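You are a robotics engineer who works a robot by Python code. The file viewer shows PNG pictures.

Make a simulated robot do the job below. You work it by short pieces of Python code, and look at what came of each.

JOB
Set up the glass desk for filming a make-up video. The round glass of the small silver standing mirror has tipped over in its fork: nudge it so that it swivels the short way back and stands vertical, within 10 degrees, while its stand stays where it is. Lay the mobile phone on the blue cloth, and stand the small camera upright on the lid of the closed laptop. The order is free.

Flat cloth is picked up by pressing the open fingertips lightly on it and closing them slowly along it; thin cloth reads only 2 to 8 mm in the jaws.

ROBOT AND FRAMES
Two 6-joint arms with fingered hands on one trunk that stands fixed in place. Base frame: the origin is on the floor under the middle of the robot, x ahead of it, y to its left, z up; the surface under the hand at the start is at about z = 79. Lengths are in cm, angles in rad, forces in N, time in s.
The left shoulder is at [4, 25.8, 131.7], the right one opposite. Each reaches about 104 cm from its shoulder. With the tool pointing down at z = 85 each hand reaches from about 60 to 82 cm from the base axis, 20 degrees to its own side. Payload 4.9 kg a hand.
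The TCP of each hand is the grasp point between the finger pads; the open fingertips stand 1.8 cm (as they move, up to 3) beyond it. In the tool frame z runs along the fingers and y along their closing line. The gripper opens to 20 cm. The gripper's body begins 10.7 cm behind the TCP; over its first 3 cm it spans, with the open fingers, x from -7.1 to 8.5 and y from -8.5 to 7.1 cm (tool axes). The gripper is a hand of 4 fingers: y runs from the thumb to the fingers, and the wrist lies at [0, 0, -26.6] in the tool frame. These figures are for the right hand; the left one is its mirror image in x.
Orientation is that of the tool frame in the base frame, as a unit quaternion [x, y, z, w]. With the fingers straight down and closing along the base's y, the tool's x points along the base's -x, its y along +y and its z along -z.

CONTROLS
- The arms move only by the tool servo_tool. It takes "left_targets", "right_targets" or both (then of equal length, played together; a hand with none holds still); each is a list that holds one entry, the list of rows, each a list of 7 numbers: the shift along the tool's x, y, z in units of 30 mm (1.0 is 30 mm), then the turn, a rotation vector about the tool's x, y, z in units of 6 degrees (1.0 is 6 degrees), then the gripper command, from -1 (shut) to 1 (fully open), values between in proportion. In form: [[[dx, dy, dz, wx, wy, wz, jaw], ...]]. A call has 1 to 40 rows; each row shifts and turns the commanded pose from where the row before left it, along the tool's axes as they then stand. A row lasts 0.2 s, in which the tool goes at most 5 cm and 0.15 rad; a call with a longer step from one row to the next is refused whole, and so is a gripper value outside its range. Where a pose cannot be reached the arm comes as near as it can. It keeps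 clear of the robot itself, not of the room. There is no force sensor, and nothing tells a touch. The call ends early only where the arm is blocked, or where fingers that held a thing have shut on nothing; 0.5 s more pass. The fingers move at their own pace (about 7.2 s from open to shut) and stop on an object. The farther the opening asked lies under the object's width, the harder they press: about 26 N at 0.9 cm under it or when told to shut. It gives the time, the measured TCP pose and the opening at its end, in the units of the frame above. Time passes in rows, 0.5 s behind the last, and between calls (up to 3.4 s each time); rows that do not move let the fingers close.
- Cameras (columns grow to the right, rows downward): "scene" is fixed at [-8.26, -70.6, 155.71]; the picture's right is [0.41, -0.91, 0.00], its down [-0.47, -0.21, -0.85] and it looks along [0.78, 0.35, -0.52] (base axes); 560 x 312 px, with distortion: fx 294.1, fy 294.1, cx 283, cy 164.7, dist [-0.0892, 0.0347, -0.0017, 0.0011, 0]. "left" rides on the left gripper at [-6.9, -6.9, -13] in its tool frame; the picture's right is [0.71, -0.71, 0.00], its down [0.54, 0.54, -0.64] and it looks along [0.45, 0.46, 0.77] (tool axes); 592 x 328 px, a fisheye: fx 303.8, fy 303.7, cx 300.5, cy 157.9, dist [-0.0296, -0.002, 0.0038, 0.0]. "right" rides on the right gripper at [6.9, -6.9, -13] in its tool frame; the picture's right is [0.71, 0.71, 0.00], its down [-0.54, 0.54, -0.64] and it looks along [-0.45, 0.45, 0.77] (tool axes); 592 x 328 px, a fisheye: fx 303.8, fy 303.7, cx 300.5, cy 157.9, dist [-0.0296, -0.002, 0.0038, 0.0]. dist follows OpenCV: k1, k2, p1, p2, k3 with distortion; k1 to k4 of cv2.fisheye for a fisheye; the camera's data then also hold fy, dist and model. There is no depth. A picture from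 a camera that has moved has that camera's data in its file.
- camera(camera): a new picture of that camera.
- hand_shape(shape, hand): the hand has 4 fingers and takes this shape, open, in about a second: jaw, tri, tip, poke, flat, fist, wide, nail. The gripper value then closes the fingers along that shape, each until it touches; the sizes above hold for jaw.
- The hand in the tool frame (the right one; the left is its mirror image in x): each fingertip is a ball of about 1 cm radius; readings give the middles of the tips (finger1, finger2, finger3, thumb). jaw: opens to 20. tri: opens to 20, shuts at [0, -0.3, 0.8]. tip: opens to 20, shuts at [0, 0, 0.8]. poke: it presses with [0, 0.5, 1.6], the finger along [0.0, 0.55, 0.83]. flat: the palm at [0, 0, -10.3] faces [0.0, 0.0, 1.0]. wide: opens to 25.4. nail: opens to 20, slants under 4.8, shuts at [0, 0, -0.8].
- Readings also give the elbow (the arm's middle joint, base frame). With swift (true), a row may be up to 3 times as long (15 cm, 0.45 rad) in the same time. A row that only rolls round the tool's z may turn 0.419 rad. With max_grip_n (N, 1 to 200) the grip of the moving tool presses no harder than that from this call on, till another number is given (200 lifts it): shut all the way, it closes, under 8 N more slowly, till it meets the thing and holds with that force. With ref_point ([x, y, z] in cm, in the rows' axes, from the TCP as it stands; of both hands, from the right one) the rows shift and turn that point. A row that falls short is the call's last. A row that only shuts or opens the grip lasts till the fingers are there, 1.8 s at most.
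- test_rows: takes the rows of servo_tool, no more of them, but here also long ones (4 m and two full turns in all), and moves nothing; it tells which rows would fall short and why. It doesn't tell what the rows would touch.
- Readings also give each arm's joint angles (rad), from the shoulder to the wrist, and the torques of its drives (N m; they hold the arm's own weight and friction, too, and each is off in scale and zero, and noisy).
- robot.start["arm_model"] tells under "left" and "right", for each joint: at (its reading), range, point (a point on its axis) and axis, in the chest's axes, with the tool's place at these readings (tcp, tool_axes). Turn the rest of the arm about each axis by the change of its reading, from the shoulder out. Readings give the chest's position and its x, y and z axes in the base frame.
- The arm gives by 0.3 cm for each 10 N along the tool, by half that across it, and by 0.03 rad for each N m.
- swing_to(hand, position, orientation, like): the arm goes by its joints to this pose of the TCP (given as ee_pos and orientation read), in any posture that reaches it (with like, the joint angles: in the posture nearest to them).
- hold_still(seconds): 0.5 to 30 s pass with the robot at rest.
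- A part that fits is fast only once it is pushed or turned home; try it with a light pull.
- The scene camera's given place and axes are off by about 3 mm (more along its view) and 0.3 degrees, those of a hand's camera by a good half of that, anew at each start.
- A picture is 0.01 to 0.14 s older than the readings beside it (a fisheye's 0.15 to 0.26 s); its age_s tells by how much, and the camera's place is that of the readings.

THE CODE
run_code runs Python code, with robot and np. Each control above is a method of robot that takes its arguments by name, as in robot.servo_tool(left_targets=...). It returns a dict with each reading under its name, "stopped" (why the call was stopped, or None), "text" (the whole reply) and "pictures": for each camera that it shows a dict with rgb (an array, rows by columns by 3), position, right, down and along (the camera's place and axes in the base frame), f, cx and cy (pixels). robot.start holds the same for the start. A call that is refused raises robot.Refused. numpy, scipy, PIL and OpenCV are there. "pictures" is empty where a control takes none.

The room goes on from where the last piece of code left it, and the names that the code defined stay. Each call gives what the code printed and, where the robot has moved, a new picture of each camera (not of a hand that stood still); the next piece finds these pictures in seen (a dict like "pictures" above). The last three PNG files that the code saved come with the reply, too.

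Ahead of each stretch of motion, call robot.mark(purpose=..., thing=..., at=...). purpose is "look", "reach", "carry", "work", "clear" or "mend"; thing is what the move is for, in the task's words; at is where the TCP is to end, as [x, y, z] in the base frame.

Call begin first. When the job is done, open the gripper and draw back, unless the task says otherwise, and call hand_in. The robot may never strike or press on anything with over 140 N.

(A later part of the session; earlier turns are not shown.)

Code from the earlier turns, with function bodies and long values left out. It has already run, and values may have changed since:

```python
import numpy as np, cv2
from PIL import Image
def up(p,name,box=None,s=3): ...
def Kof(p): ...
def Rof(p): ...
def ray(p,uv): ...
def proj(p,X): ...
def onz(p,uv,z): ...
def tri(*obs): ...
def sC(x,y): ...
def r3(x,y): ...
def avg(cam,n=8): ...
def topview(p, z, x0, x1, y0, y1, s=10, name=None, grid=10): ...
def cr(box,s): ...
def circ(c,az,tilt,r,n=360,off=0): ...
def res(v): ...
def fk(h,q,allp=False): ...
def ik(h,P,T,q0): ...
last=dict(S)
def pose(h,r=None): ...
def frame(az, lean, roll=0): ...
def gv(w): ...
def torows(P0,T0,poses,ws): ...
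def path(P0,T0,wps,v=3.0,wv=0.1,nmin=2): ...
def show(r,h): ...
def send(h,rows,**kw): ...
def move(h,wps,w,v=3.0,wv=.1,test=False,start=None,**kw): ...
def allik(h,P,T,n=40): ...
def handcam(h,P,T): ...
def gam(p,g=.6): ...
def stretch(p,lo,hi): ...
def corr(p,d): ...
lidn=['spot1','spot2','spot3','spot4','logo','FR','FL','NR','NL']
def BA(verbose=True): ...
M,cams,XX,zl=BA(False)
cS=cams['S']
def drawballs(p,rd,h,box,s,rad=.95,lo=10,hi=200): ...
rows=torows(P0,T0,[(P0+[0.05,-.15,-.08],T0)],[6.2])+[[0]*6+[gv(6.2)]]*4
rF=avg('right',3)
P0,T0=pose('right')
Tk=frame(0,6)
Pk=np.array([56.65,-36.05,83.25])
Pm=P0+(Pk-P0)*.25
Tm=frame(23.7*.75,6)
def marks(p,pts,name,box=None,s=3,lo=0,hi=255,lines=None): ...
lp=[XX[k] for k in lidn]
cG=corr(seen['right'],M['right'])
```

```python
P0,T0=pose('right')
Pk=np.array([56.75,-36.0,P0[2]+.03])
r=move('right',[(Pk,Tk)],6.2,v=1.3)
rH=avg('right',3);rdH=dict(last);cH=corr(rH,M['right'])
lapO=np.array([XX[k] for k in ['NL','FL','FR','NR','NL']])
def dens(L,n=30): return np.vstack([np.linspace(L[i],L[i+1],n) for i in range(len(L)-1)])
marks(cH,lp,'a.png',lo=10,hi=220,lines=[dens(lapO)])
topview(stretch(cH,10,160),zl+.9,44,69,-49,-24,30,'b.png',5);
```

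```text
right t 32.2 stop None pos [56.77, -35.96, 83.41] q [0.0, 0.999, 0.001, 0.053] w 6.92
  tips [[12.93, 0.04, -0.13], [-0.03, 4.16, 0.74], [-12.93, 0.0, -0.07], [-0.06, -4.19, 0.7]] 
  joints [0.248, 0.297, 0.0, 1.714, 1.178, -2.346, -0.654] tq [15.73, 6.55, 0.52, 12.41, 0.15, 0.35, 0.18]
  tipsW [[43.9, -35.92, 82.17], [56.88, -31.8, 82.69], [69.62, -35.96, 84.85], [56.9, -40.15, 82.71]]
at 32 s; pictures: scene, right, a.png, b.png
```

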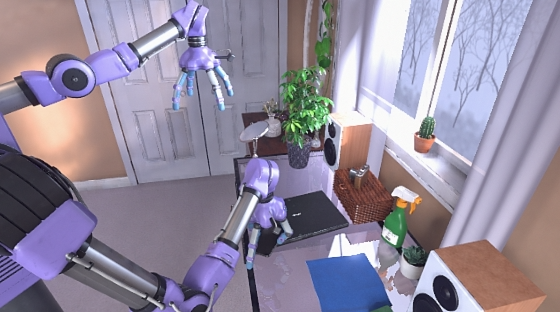

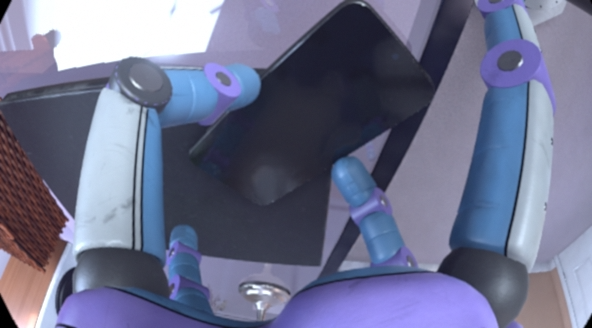

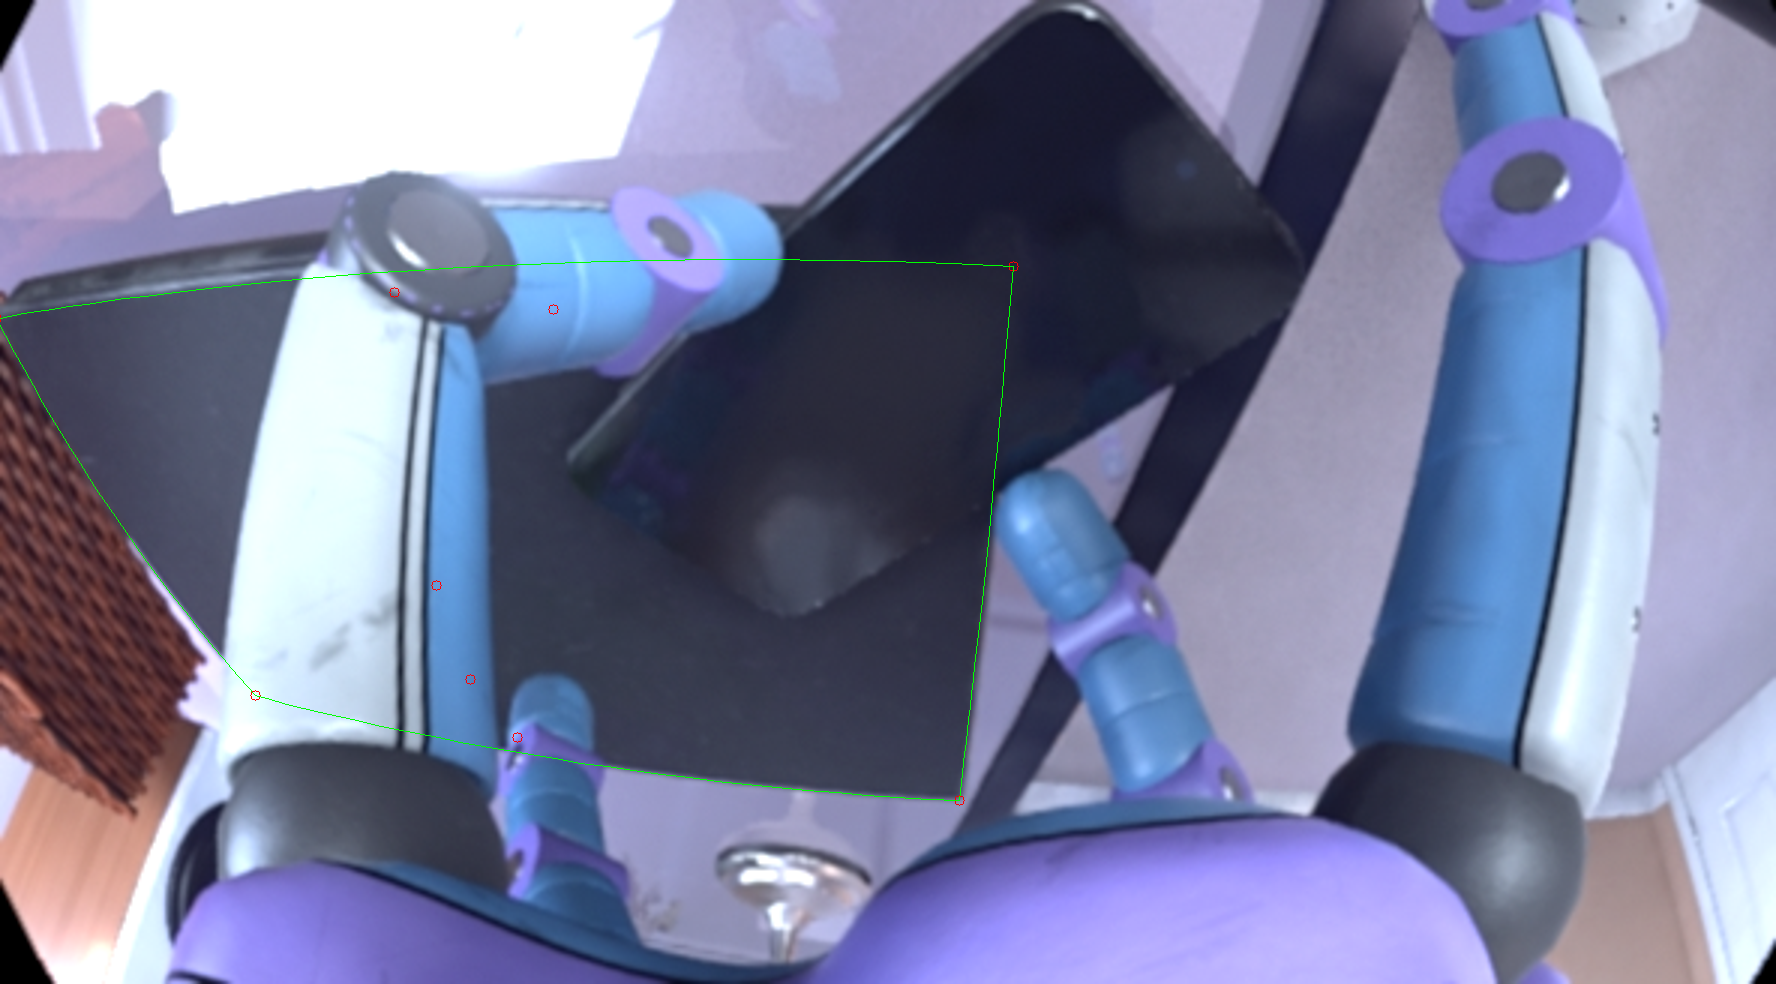

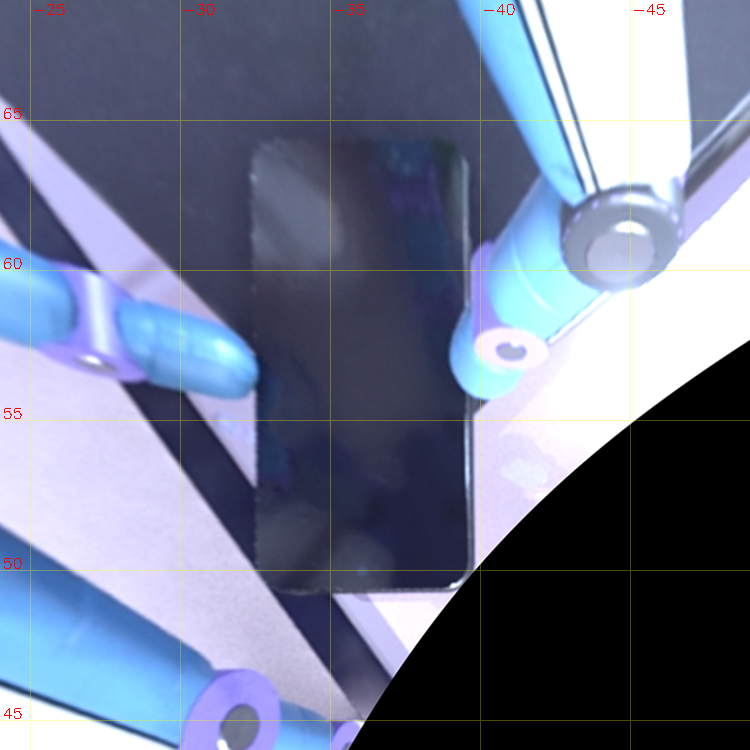

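```python
P0,T0=pose('right')
T2=frame(0,2);P2=np.array([56.6,-36.0,81.85])-.82*T2[:,2]
robot.mark(purpose='reach',thing='mobile phone',at=P2.tolist())
ps=[(P0,T0)]*3+path(P0,T0,[(P2,T2)],v=.5)
r=send('right',torows(P0,T0,ps,[8.3]*len(ps)),max_grip_n=15)
```

```text
right t 34.6 stop None pos [56.46, -36.0, 82.51] q [0.0, 1.0, 0.0, 0.017] w 8.21
  tips [[14.57, -0.05, -1.33], [0.03, 5.1, 0.83], [-14.58, 0.04, -1.33], [0.0, -5.08, 0.85]] 
  joints [0.286, 0.272, 0.0, 1.646, 1.211, -2.433, -0.616] tq [19.84, 7.6, 0.53, 14.31, -0.21, 0.42, 0.12]
  tipsW [[41.85, -36.05, 83.34], [56.46, -30.9, 81.68], [70.99, -35.96, 84.33], [56.49, -41.08, 81.66]]
at 35 s; pictures: scene, right
```

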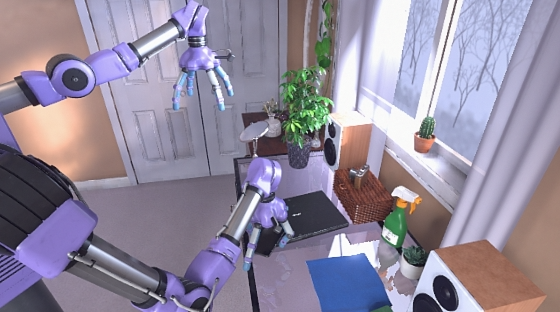

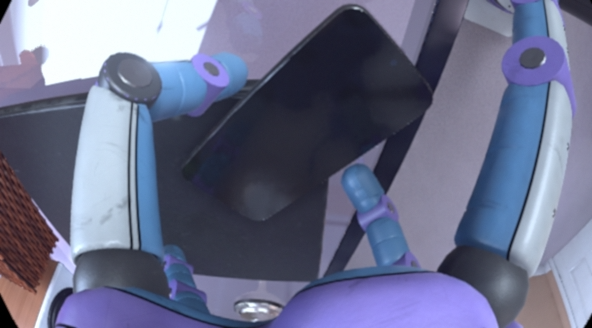

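```python
P0,T0=pose('right')
rows=torows(P0,T0,[(P0+[0.1,0,.15],T0)],[0])+[[0]*6+[-1]]*5
r=send('right',rows,max_grip_n=16)
rI=avg('right',3);rdI=dict(last)
up(stretch(rI,10,200),'a.png',box=(140,0,490,260),s=4)
```

```text
right t 36.3 stop None pos [56.73, -36.09, 82.67] q [0.0, 1.0, 0.0, 0.017] w 6.85
  tips [[12.51, -0.09, 0.1], [0.06, 4.41, 0.84], [-12.72, -0.04, 0.06], [0.02, -4.24, 0.77]] 
  joints [0.29, 0.272, 0.0, 1.642, 1.211, -2.435, -0.616] tq [21.07, 8.3, 0.92, 14.71, -0.25, 0.38, 0.12]
  tipsW [[44.23, -36.18, 82.14], [56.7, -31.68, 81.83], [69.44, -36.13, 83.04], [56.74, -40.33, 81.9]]
at 36 s; pictures: scene, right, a.png
```

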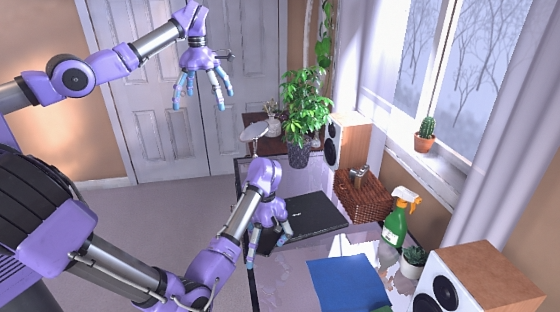

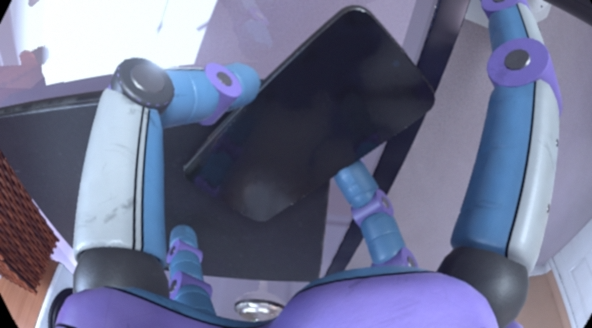

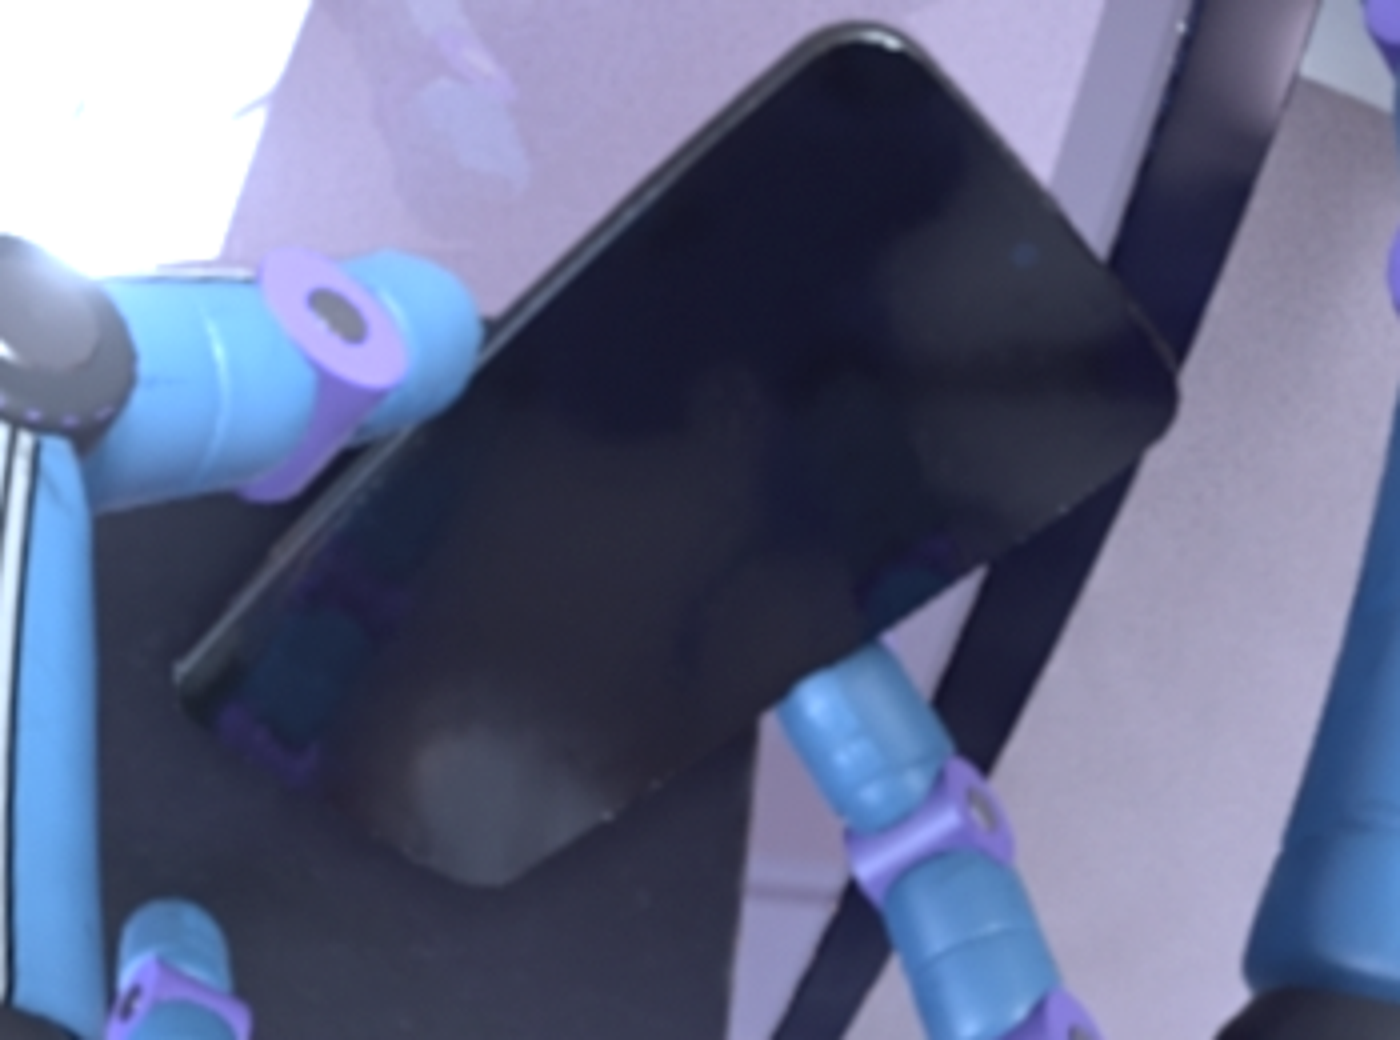

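```python
P0,T0=pose('right');Pgrip=P0.copy()
Pc=np.array([53.3,-63.5,81.3])
robot.mark(purpose='carry',thing='mobile phone',at=Pc.tolist())
move('right',[(P0+[0,-.3,2.5],T2),([55,-50,86.5],T2),(Pc+[0,0,3],T2),(Pc,T2)],0,v=2,test=True)
r=move('right',[(P0+[0,-.2,2.5],T2)],0,v=.9)
```

```text
19 every row is in reach
right fingertips at the last pose, as now bent (base frame): [[40.6, -63.4, 80.9], [53.2, -59.0, 80.6], [65.8, -63.5, 81.7], [53.1, -67.6, 80.6]]
right t 37.8 stop None pos [56.62, -36.19, 85.28] q [0.0, 1.0, -0.001, 0.017] w 6.85
  tips [[11.65, 0.03, 0.55], [0.06, 4.41, 0.84], [-11.57, 0.11, 0.62], [0.02, -4.24, 0.77]] 
  joints [0.311, 0.288, 0.0, 1.679, 1.318, -2.548, -0.517] tq [21.28, 8.85, 0.89, 14.72, -0.11, 0.28, 0.17]
  tipsW [[45.0, -36.16, 84.33], [56.59, -31.78, 84.43], [68.2, -36.08, 85.05], [56.63, -40.43, 84.52]]
at 38 s; pictures: scene, right
```

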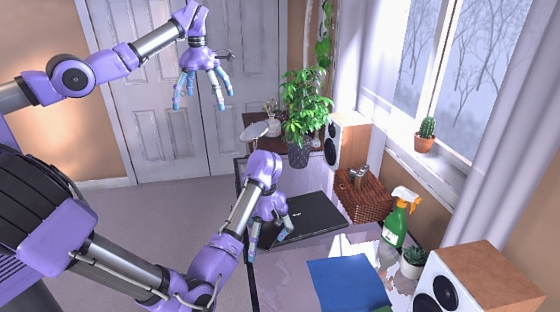

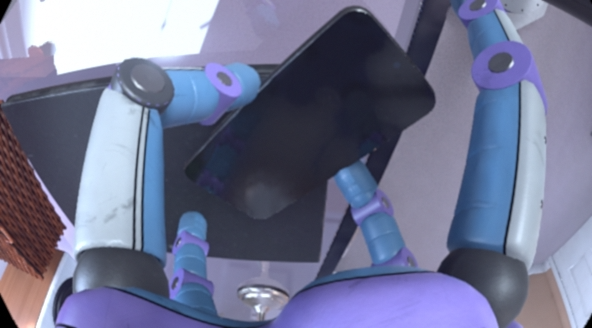

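```python
T1=frame(2,1)
r=move('right',[([55,-49,86],frame(1,1.5)),(Pc+[0,0,1.7],T1)],0,v=2.2)
rJ=avg('right',3);rdJ=dict(last);cJ=corr(rJ,M['right'])
up(rJ,'a.png',s=3)
up(avg('scene',2),'b.png',box=(280,220,420,312),s=9)
```

```text
right t 41.2 stop None pos [53.16, -63.47, 82.96] q [-0.014, 1.0, 0.002, 0.007] w 6.85
  tips [[11.65, 0.03, 0.55], [0.06, 4.41, 0.84], [-11.39, -0.03, 0.62], [0.02, -4.24, 0.77]] 
  joints [0.284, 0.824, 0.0, 1.29, 1.464, -2.021, -1.131] tq [18.57, 22.01, 0.62, 11.87, -0.23, 0.51, 0.17]
  tipsW [[41.52, -63.76, 82.25], [52.99, -59.06, 82.14], [64.55, -63.18, 82.5], [53.27, -67.71, 82.17]]
at 41 s; pictures: scene, right, a.png, b.png
```

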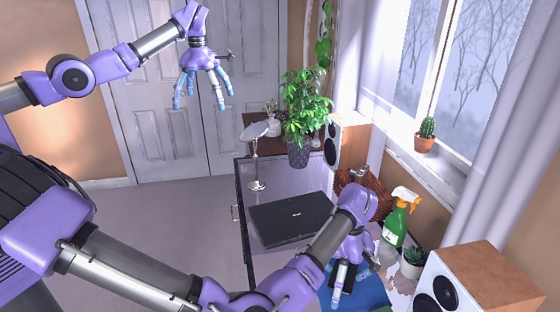

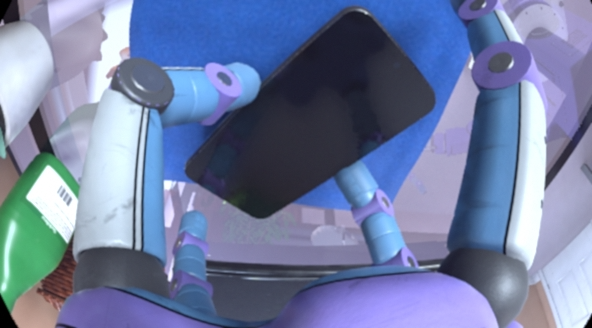

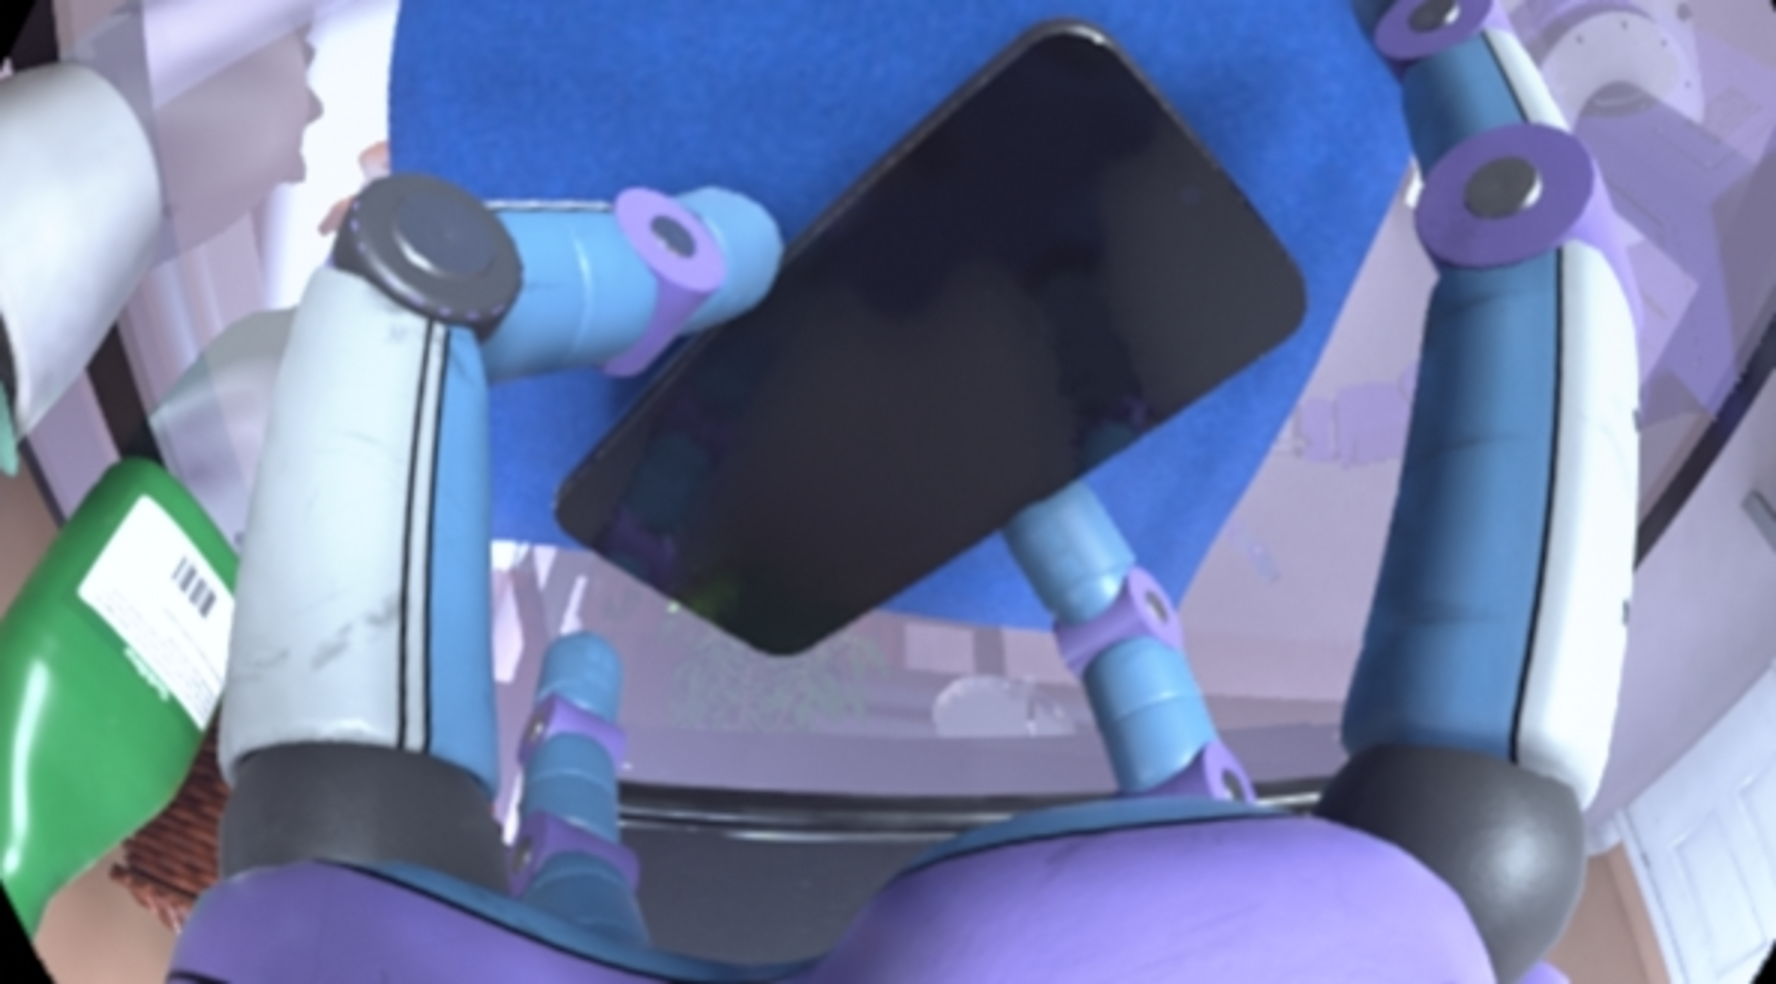

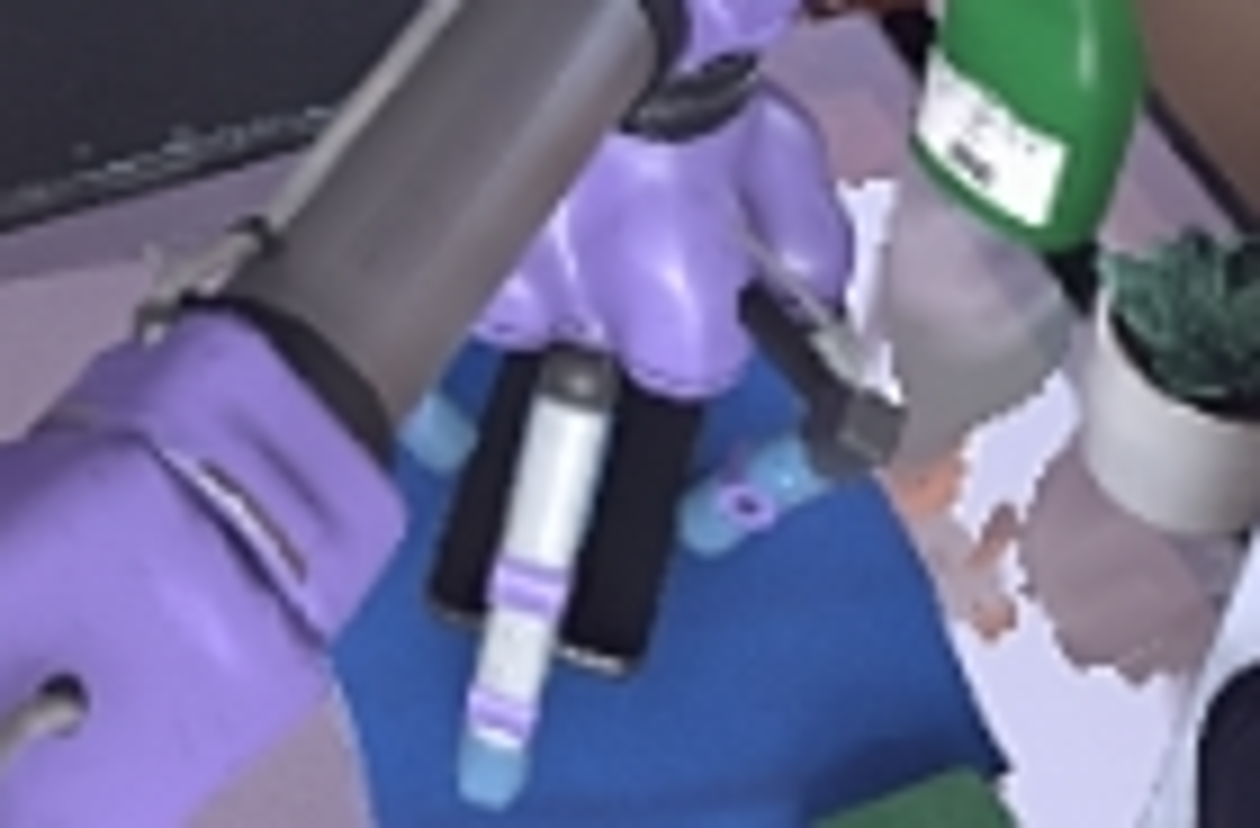

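```python
from scipy import ndimage as ndi
def blue_sdf(p,seed,s=4):
    im=cv2.resize(p['rgb'],None,fx=s,fy=s,interpolation=cv2.INTER_CUBIC).astype(float)
    m=(im[...,2]-im[...,0]>58)&(im[...,0]<170)
    lab,_=ndi.label(m);u=((proj(p,seed)+.5)*s).astype(int);m=ndi.binary_fill_holes(lab==lab[u[1],u[0]])
    sd=(ndi.distance_transform_edt(~m)-ndi.distance_transform_edt(m))/s
    return lambda uv:ndi.map_coordinates(sd,((uv+.5)*s-.5)[:,::-1].T,order=1,mode='constant',cval=np.nan)
sS=blue_sdf(cams['S'],np.array([57,-62,79.]));sA=blue_sdf(cams['A'],np.array([57,-62,79.]))
e=np.array([r3(*q) for q in [(1400,185),(1310,375),(1190,590),(500,540),(880,608),(1050,630),(400,10),(388,100),(392,170)]])
for z in (78.4,78.7,79,79.3,79.6):
    X=onz(cJ,e,z);print(z,sS(proj(cams['S'],X)),sA(proj(cams['A'],X)))
print(onz(cJ,e,79))
```

```text
78.4 [2.7  2.35 2.49 1.46 0.9  0.81 0.49 0.76 0.82] [  nan   nan  3.02  3.52  3.33  3.34 -0.97 -0.69 -0.47]
78.7 [1.75 1.46 1.71 1.26 0.76 0.47 0.46 0.7  0.76] [  nan   nan  2.03  2.57  2.23  2.15 -1.07 -0.66 -0.72]
79 [0.84 0.57 0.88 1.07 0.62 0.34 0.3  0.64 0.72] [  nan   nan  0.9   1.6   1.09  1.02 -1.18 -0.63 -0.98]
79.3 [-0.26 -0.54 -0.06  0.87  0.48  0.2  -0.01  0.6   0.68] [  nan   nan -0.49  0.64  0.04 -0.23 -1.23 -0.67 -1.22]
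79.6 [-1.25 -1.41 -1.07  0.67 -0.07 -0.26  0.03  0.53  0.6 ] [  nan   nan -1.45 -0.48 -1.18 -1.12 -1.22 -0.8  -1.36]
[[ 42.59 -58.79  79.  ]
 [ 46.83 -55.77  79.  ]
 [ 53.08 -51.36  79.  ]
 [ 66.07 -66.13  79.  ]
 [ 59.94 -56.96  79.  ]
 [ 57.05 -52.85  79.  ]
 [ 54.98 -75.87  79.  ]
 [ 56.82 -74.97  79.  ]
 [ 58.16 -74.01  79.  ]]
at 41 s; pictures: none, as the robot has not moved
```

```python
P0,T0=pose('right')
Pd=np.array([52.8,-64.0,81.42])
ps=path(P0,T0,[(Pd,T0)],v=.6)
r=send('right',torows(P0,T0,ps,[0]*len(ps)))
robot.mark(purpose='clear',thing='mobile phone',at=(Pd+[1,1,8]).tolist())
r=send('right',[[0]*6+[gv(w)] for w in (6.6,7.0,7.4,8.0,8.6)])
```

```text
right t 42.6 stop None pos [52.93, -63.94, 81.43] q [-0.014, 1.0, 0.001, 0.007] w 6.85
  tips [[11.65, 0.03, 0.55], [0.06, 4.41, 0.84], [-11.39, -0.03, 0.62], [0.02, -4.24, 0.77]] 
  joints [0.279, 0.813, 0.0, 1.26, 1.431, -1.979, -1.171] tq [18.62, 22.44, 0.59, 12.08, -0.21, 0.44, 0.11]
  tipsW [[41.29, -64.23, 80.72], [52.76, -59.53, 80.6], [64.32, -63.65, 80.97], [53.04, -68.18, 80.65]]
right t 44.4 stop None pos [52.92, -63.94, 81.41] q [-0.014, 1.0, 0.001, 0.007] w 8.51
  tips [[14.63, -0.05, -1.32], [0.03, 5.24, 0.78], [-14.54, 0.0, -1.3], [-0.08, -5.35, 0.75]] 
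  joints [0.278, 0.813, 0.0, 1.26, 1.429, -1.977, -1.173] tq [17.4, 21.81, 0.53, 11.11, -0.15, 0.43, 0.14]
  tipsW [[38.28, -64.4, 82.52], [52.75, -58.7, 80.64], [67.43, -63.54, 82.91], [53.16, -69.28, 80.65]]
at 44 s; pictures: scene, right
```

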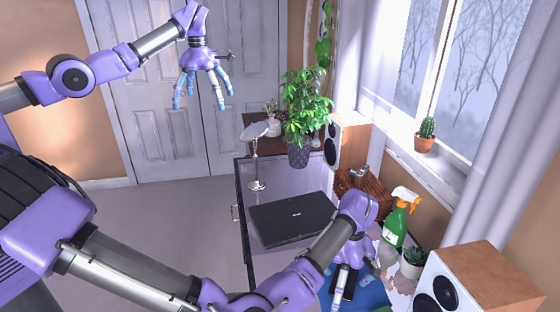

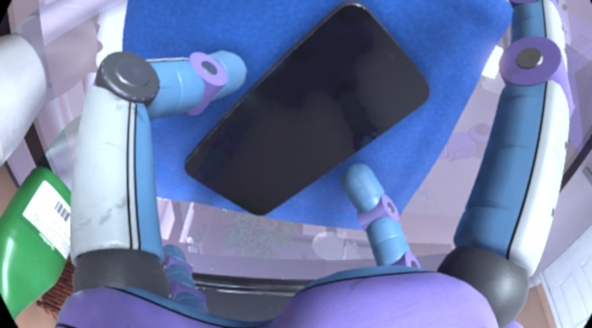

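```python
gB=cr((115,80),10);gC=cr((0,0),7);gS=cr((325,150),12)
cA,cB,cC=cams['A'],cams['B'],cams['C']
print('near bottom',tri((cS,gS(382,466)),(cB,gB(570,240)),(cC,gC(395,200))))
print('near boundary',tri((cS,gS(395,330)),(cB,gB(400,525))))
print('far top',tri((cS,gS(498,182)),(cB,gB(258,757))))
print('lens top front',tri((cS,gS(318,225)),(cB,gB(575,772)),(cC,gC(128,1025))))
def cammodel(c,yaw,L=11.5,W=3.1,H=6.8,lr=2.5,ll=3.6,lx=0,lz=3.0):
    a=np.radians(yaw);u=np.array([np.cos(a),np.sin(a),0]);v=np.array([-np.sin(a),np.cos(a),0]);z=np.array([0,0,1.]);c=np.array(c,float)
    sq=np.array([c+u*i*L/2+v*j*W/2 for i,j in[(-1,-1),(1,-1),(1,1),(-1,1),(-1,-1)]])
    Ls=[dens(sq,5),dens(sq+z*H,5)]+[np.linspace(s,s+z*H,5) for s in sq[:4]]
    t=np.linspace(0,6.29,40)
    for d in (W/2,W/2+ll): Ls.append(c+u*lx+z*lz+v*d+lr*(np.outer(np.cos(t),u)+np.outer(np.sin(t),z)))
    return Ls
def multi(items,Ls,name,pts=[]):
    ims=[]
    for p,box,s in items:
        marks(p,pts,'/tmp/t.png',box=box,s=s,lines=Ls);ims.append(np.array(Image.open('/tmp/t.png')))
    H=max(i.shape[0] for i in ims);Image.fromarray(np.hstack([np.pad(i,((0,H-i.shape[0]),(0,4),(0,0))) for i in ims])).save(name)
its=[(cS,(340,155,380,200),12),(cA,(165,150,210,210),9),(cB,(125,90,195,170),7),(cC,(0,0,90,160),4)]
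multi(its,cammodel([93.2,-59.3,89.3],-8),'a.png')
print('spray top',tri((cS,sC(1090,520)),(cB,(38,62))),'nozzle',tri((cS,sC(1190,605)),(cB,(3,22))))
```

```text
near bottom (array([ 88.6 , -58.51,  88.87]), [array([-0.1, -0.3]), array([ 0.6, -0.6]), array([-1.1, -0.9])])
near boundary (array([ 88.11, -58.29,  94.39]), [array([-0.1, -0.2]), array([-0.1, -0.7])])
far top (array([ 97.15, -59.66,  95.31]), [array([-0.3, -0.4]), array([-0.3, -1.2])])
lens top front (array([ 93.62, -54.55,  94.16]), [array([-0.2, -0.1]), array([0.1, 0. ]), array([-0.5, -0.9])])
spray top (array([ 79.14, -74.19,  99.6 ]), [array([0.1, 1.8]), array([-1.4,  5.3])]) nozzle (array([ 74.25, -79.64,  99.67]), [array([-0., -0.]), array([-0., -0.])])
at 44 s; pictures: t.png, a.png
```

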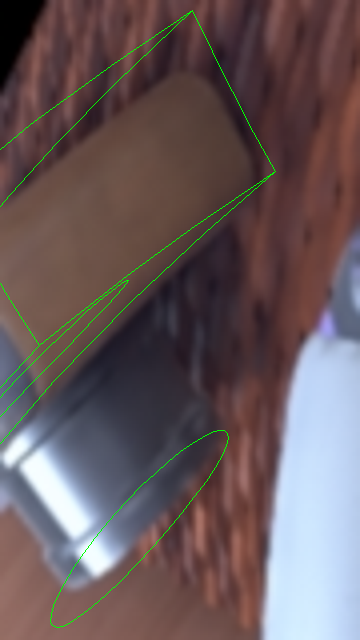

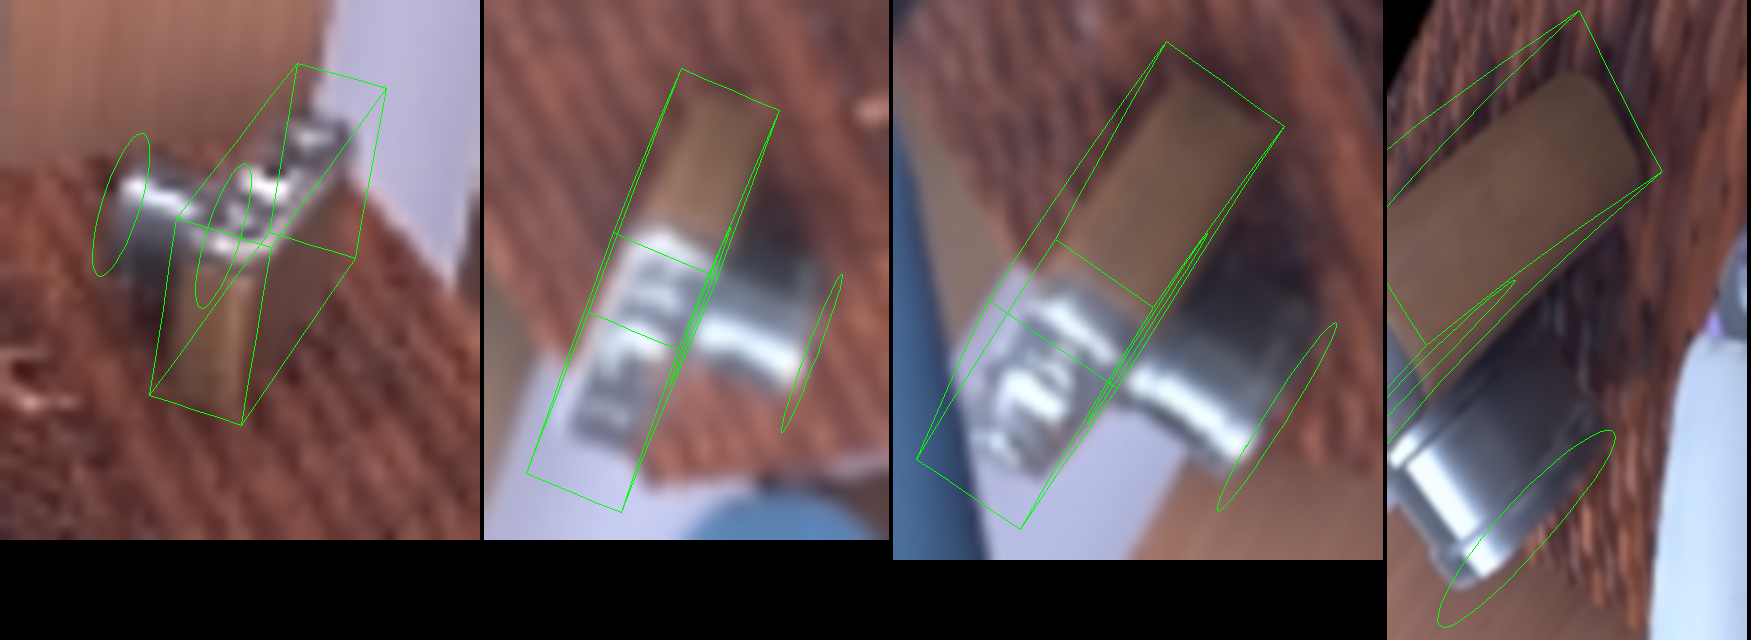

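```python
cm=dict(c=[93.0,-59.1,89.0],yaw=-8.5,L=9.9,W=2.5,H=6.3,lr=2.35,ll=3.2,lx=-.1,lz=2.9)
multi(its,cammodel(**cm),'a.png')
qc=np.array([1.02,0.42,0,0.4,0.77,-0.64,-1.89])
SH=np.array([4,-25.8,131.7])
for nm,tip in [('top',[93,-59.1,94.6]),('lens',[93.1,-57.5,92.5]),('end',[89.5,-58.6,93])]:
    for lean in (35,40,45,50,55,60,70):
        T=frame(-8.5,lean);P=np.array(tip)-.8*T[:,2]
        q,e=ik('right',P,T,qc)
        print(nm,lean,round(np.linalg.norm(P-26.6*T[:,2]-SH),1),q,round(e,2),'f1',P+T@[14.5,0,-1.3],P+T@[11.5,0,.6])
topview(cA,89,70,115,-85,-35,16,'b.png',5);
```

```text
top 35 81.1 [ 1.27  0.39  0.    0.17  0.54 -0.95 -1.63] 3.13 f1 [ 80.06 -57.17  88.  ] [ 83.57 -57.69  88.17]
top 40 79.5 [ 1.25  0.4   0.    0.17  0.57 -0.86 -1.7 ] 1.88 f1 [ 80.68 -57.26  86.89] [ 84.16 -57.78  87.36]
top 45 78.2 [ 1.22  0.4   0.    0.17  0.62 -0.77 -1.78] 0.75 f1 [ 81.39 -57.37  85.83] [ 84.82 -57.88  86.61]
top 50 77.1 [ 1.11  0.41  0.    0.33  0.68 -0.74 -1.79] 0.0 f1 [ 82.19 -57.48  84.84] [ 85.54 -57.98  85.92]
top 55 76.3 [ 0.98  0.42  0.    0.51  0.73 -0.7  -1.78] 0.0 f1 [ 83.07 -57.62  83.93] [ 86.31 -58.1   85.29]
top 60 75.7 [ 0.9   0.43  0.    0.59  0.77 -0.6  -1.83] 0.0 f1 [ 84.03 -57.76  83.09] [ 87.14 -58.22  84.74]
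top 70 75.3 [ 0.8   0.43  0.    0.63  0.99 -0.37 -2.12] 0.0 f1 [ 86.14 -58.08  81.69] [ 88.92 -58.49  83.86]
lens 35 81.0 [ 1.24  0.37  0.    0.17  0.53 -0.92 -1.62] 3.07 f1 [ 80.16 -55.57  85.9 ] [ 83.67 -56.09  86.07]
lens 40 79.5 [ 1.22  0.37  0.    0.17  0.56 -0.83 -1.69] 1.84 f1 [ 80.78 -55.66  84.79] [ 84.26 -56.18  85.26]
lens 45 78.2 [ 1.2   0.38  0.    0.17  0.6  -0.73 -1.77] 0.74 f1 [ 81.49 -55.77  83.73] [ 84.92 -56.28  84.51]
lens 50 77.2 [ 1.09  0.39  0.    0.32  0.66 -0.7  -1.78] 0.0 f1 [ 82.29 -55.88  82.74] [ 85.64 -56.38  83.82]
lens 55 76.4 [ 0.96  0.39  0.    0.49  0.7  -0.65 -1.78] 0.0 f1 [ 83.17 -56.02  81.83] [ 86.41 -56.5   83.19]
lens 60 75.8 [ 0.88  0.4   0.    0.57  0.75 -0.56 -1.84] 0.0 f1 [ 84.13 -56.16  80.99] [ 87.24 -56.62  82.64]
lens 70 75.6 [ 0.8   0.4   0.    0.6   1.01 -0.33 -2.18] 0.0 f1 [ 86.24 -56.48  79.59] [ 89.02 -56.89  81.76]
end 35 78.0 [ 1.25  0.4   0.    0.17  0.58 -0.99 -1.64] 0.54 f1 [ 76.56 -56.67  86.4 ] [ 80.07 -57.19  86.57]
end 40 76.6 [ 1.06  0.42  0.    0.46  0.66 -1.03 -1.59] 0.0 f1 [ 77.18 -56.76  85.29] [ 80.66 -57.28  85.76]
end 45 75.3 [ 0.93  0.43  0.    0.63  0.7  -0.98 -1.57] 0.0 f1 [ 77.89 -56.87  84.23] [ 81.32 -57.38  85.01]
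end 50 74.3 [ 0.84  0.45  0.    0.74  0.72 -0.9  -1.59] 0.0 f1 [ 78.69 -56.98  83.24] [ 82.04 -57.48  84.32]
end 55 73.5 [ 0.77  0.45  0.    0.8   0.74 -0.79 -1.62] 0.0 f1 [ 79.57 -57.12  82.33] [ 82.81 -57.6   83.69]
end 60 73.0 [ 0.71  0.46  0.    0.84  0.76 -0.67 -1.68] 0.0 f1 [ 80.53 -57.26  81.49] [ 83.64 -57.72  83.14]
end 70 72.8 [ 0.63  0.46  0.    0.86  0.87 -0.41 -1.9 ] 0.0 f1 [ 82.64 -57.58  80.09] [ 85.42 -57.99  82.26]
at 44 s; pictures: t.png, a.png, b.png
```

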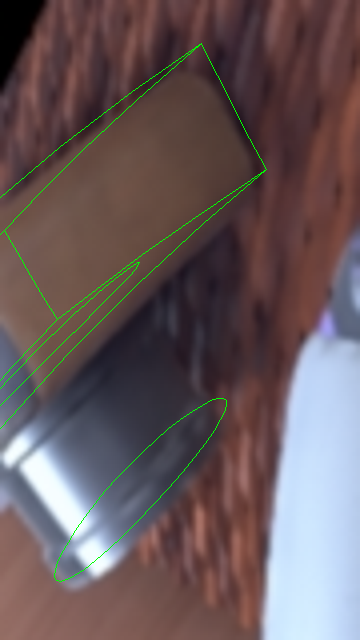

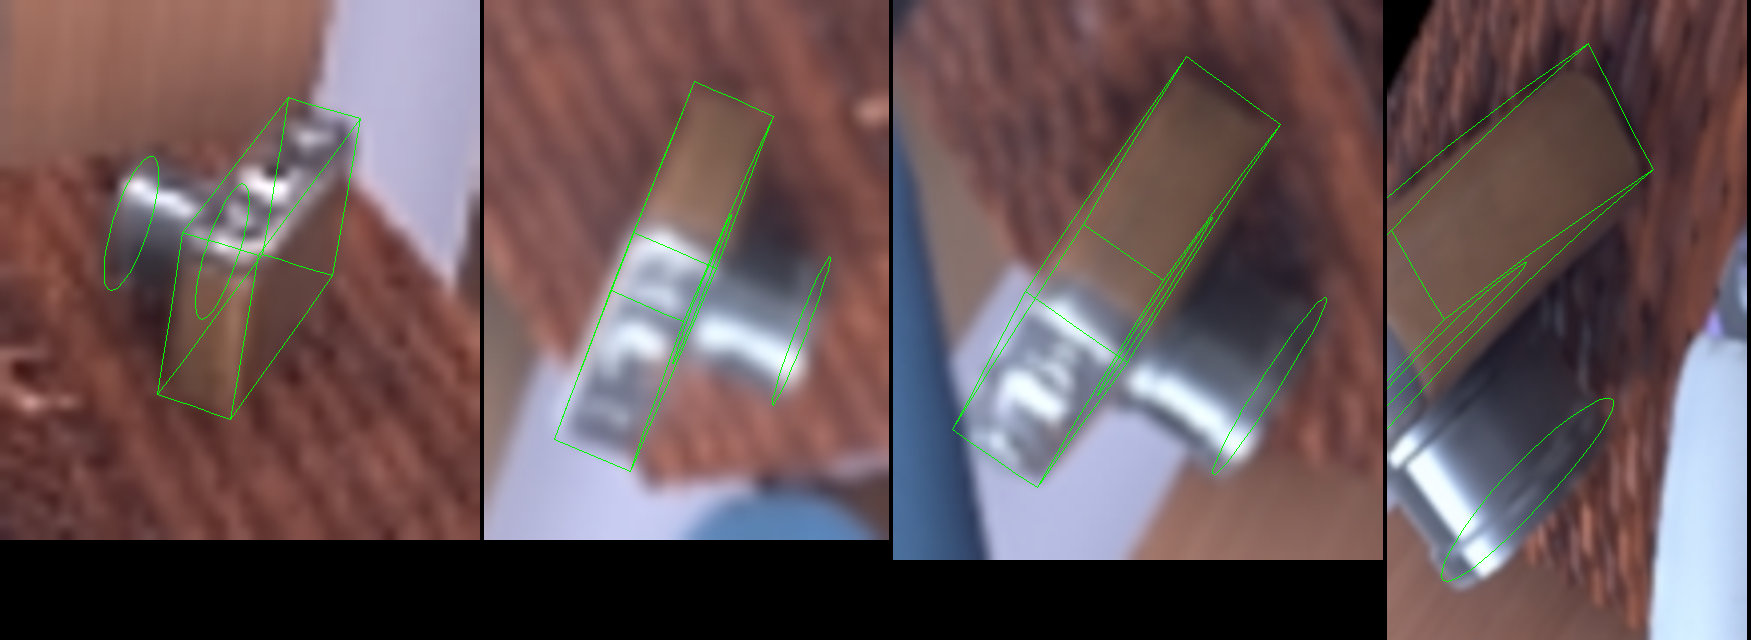

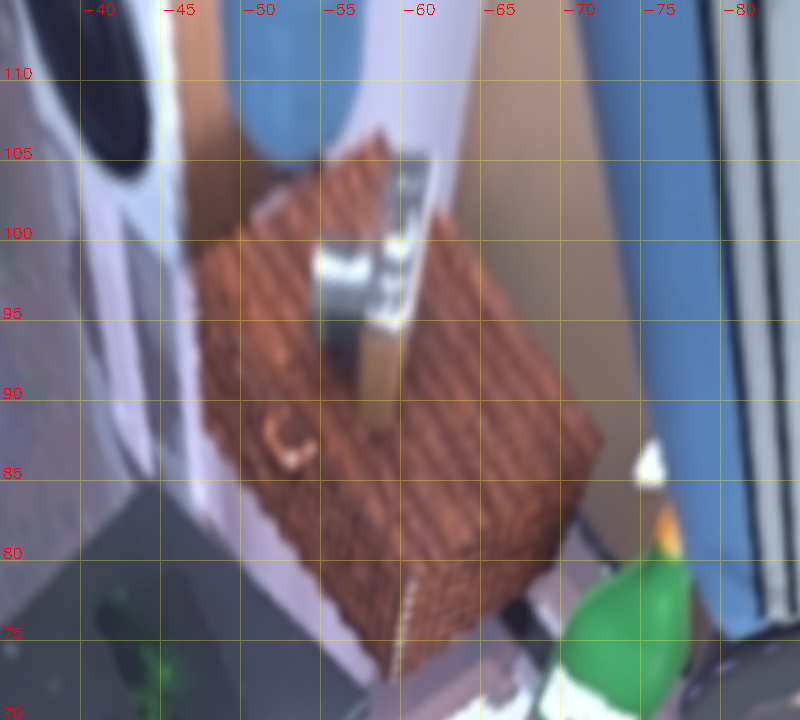

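```python
print('cactus pot',tri((cS,sC(1225,255)),(cB,(35,165))))
yaw=-8.5;a=np.radians(yaw);cu=np.array([np.cos(a),np.sin(a),0]);cv=np.array([-np.sin(a),np.cos(a),0]);Z=np.array([0,0,1.])
Tc=frame(yaw,40,90);G=np.array(cm['c'])-3.5*cu+5*Z;Pcg=G-.8*Tc[:,2];Pcp=Pcg-7*Tc[:,2]
P0,T0=pose('right')
Pl=np.array([55,-61,90.]);Tl=frame(1,5,8)
w1=[(P0+[0,0,3],T0),(Pl,Tl)];w2=[([68,-54,101],frame(-4,28,55)),(Pcp,Tc)]
move('right',w1+w2+[(Pcg,Tc)],7,v=2.5,test=True)
q=np.array(last['right_joint angles'])
for P,T in w1+w2+[(Pcg,Tc)]:
    q,e=ik('right',np.array(P),T,q);print(np.array(P),q,round(e,2))
robot.mark(purpose='clear',thing='mobile phone',at=Pl.tolist())
r=move('right',w1,12,v=2.2)
robot.mark(purpose='reach',thing='small camera',at=Pcg.tolist())
r=robot.hand_shape(shape='tri',hand='right');last.update(r);show(r,'right')
```

```text
cactus pot (array([105.64, -78.91, 105.71]), [array([-0.4, -0.7]), array([-0.3, -1.6])])
26 every row is in reach
right fingertips at the last pose, as now bent (base frame): [[90.3, -43.9, 95.5], [93.5, -59.1, 97.3], [86.1, -72.8, 95.6], [85.5, -57.9, 90.6]]
[ 52.92 -63.94  84.41] [ 0.28  0.85  0.    1.31  1.51 -2.05 -1.11] 0.0
[ 55. -61.  90.] [ 0.29  0.89  0.    1.45  1.59 -2.09 -0.83] 0.0
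[ 68 -54 101] [ 0.46  0.75  0.    1.59  1.32 -1.88  0.06] 0.0
[ 84.58 -57.84  99.98] [ 0.83  0.5   0.    0.98  0.82 -1.38  0.26] 0.0
[ 89.03 -58.51  94.61] [ 1.05  0.42  0.    0.5   0.67 -1.06  0.01] 0.0
right t 46.3 stop None pos [55.03, -61.03, 89.91] q [0.058, 0.997, 0.003, 0.043] w 11.92
  tips [[14.63, -0.05, -1.32], [0.02, 6.91, 0.86], [-14.54, 0.0, -1.3], [-0.03, -6.94, 0.82]] 
  joints [0.288, 0.89, 0.0, 1.45, 1.59, -2.096, -0.831] tq [18.34, 22.19, 0.95, 9.59, -0.02, 0.48, 0.06]
  tipsW [[40.43, -59.38, 89.97], [55.88, -54.16, 89.13], [69.31, -62.72, 92.45], [54.33, -67.93, 89.02]]
right t 47.2 stop None pos [55.01, -61.03, 89.89] q [0.058, 0.997, 0.003, 0.043] w 19.42
  tips [[11.0, 0.0, 0.75], [-0.01, 10.89, 0.77], [-10.98, 0.05, 0.76], [-0.04, -10.85, 0.88]] 
  joints [0.288, 0.89, 0.0, 1.45, 1.59, -2.096, -0.833] tq [17.78, 22.08, 0.88, 10.2, -0.14, 0.4, 0.04]
  tipsW [[44.19, -59.75, 88.2], [56.34, -50.21, 89.24], [65.95, -62.25, 90.07], [53.87, -71.81, 88.9]]
at 47 s; pictures: scene, right
```

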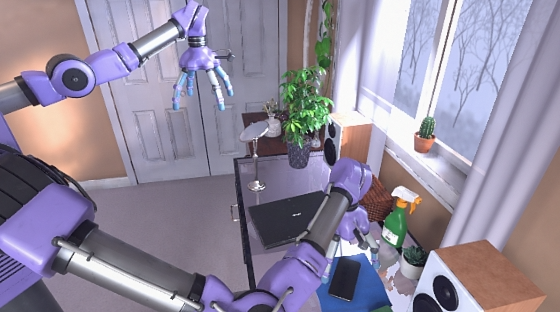

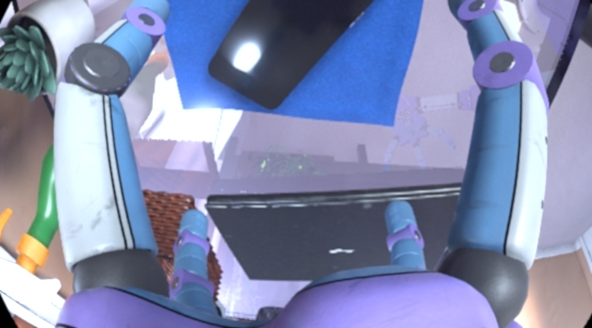

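```python
r=move('right',w2,6.5,v=1.6,wv=.08)
rK=avg('right',3);rdK=dict(last);cK=corr(rK,M['right']);sK=corr(avg('scene',2),M['scene'])
cm['lz']=3.1
marks(cK,[G],'a.png',lines=cammodel(**cm))
marks(sK,[G],'b.png',box=(290,110,420,240),s=8,lines=cammodel(**cm))
```

```text
right t 53.0 stop None pos [84.63, -57.96, 100.1] q [0.712, 0.612, 0.224, 0.26] w 6.55
  tips [[4.19, -0.03, 0.87], [0.02, 4.17, 0.9], [-4.2, -0.06, 0.8], [0.02, -4.18, 0.82]] 
  joints [0.827, 0.497, 0.0, 0.99, 0.824, -1.379, 0.262] tq [29.17, 11.66, 0.84, 14.83, -0.06, 1.44, 0.17]
  tipsW [[85.79, -53.9, 99.42], [88.36, -58.51, 102.1], [84.47, -62.18, 99.45], [82.0, -57.54, 96.78]]
at 53 s; pictures: scene, right, a.png, b.png
```

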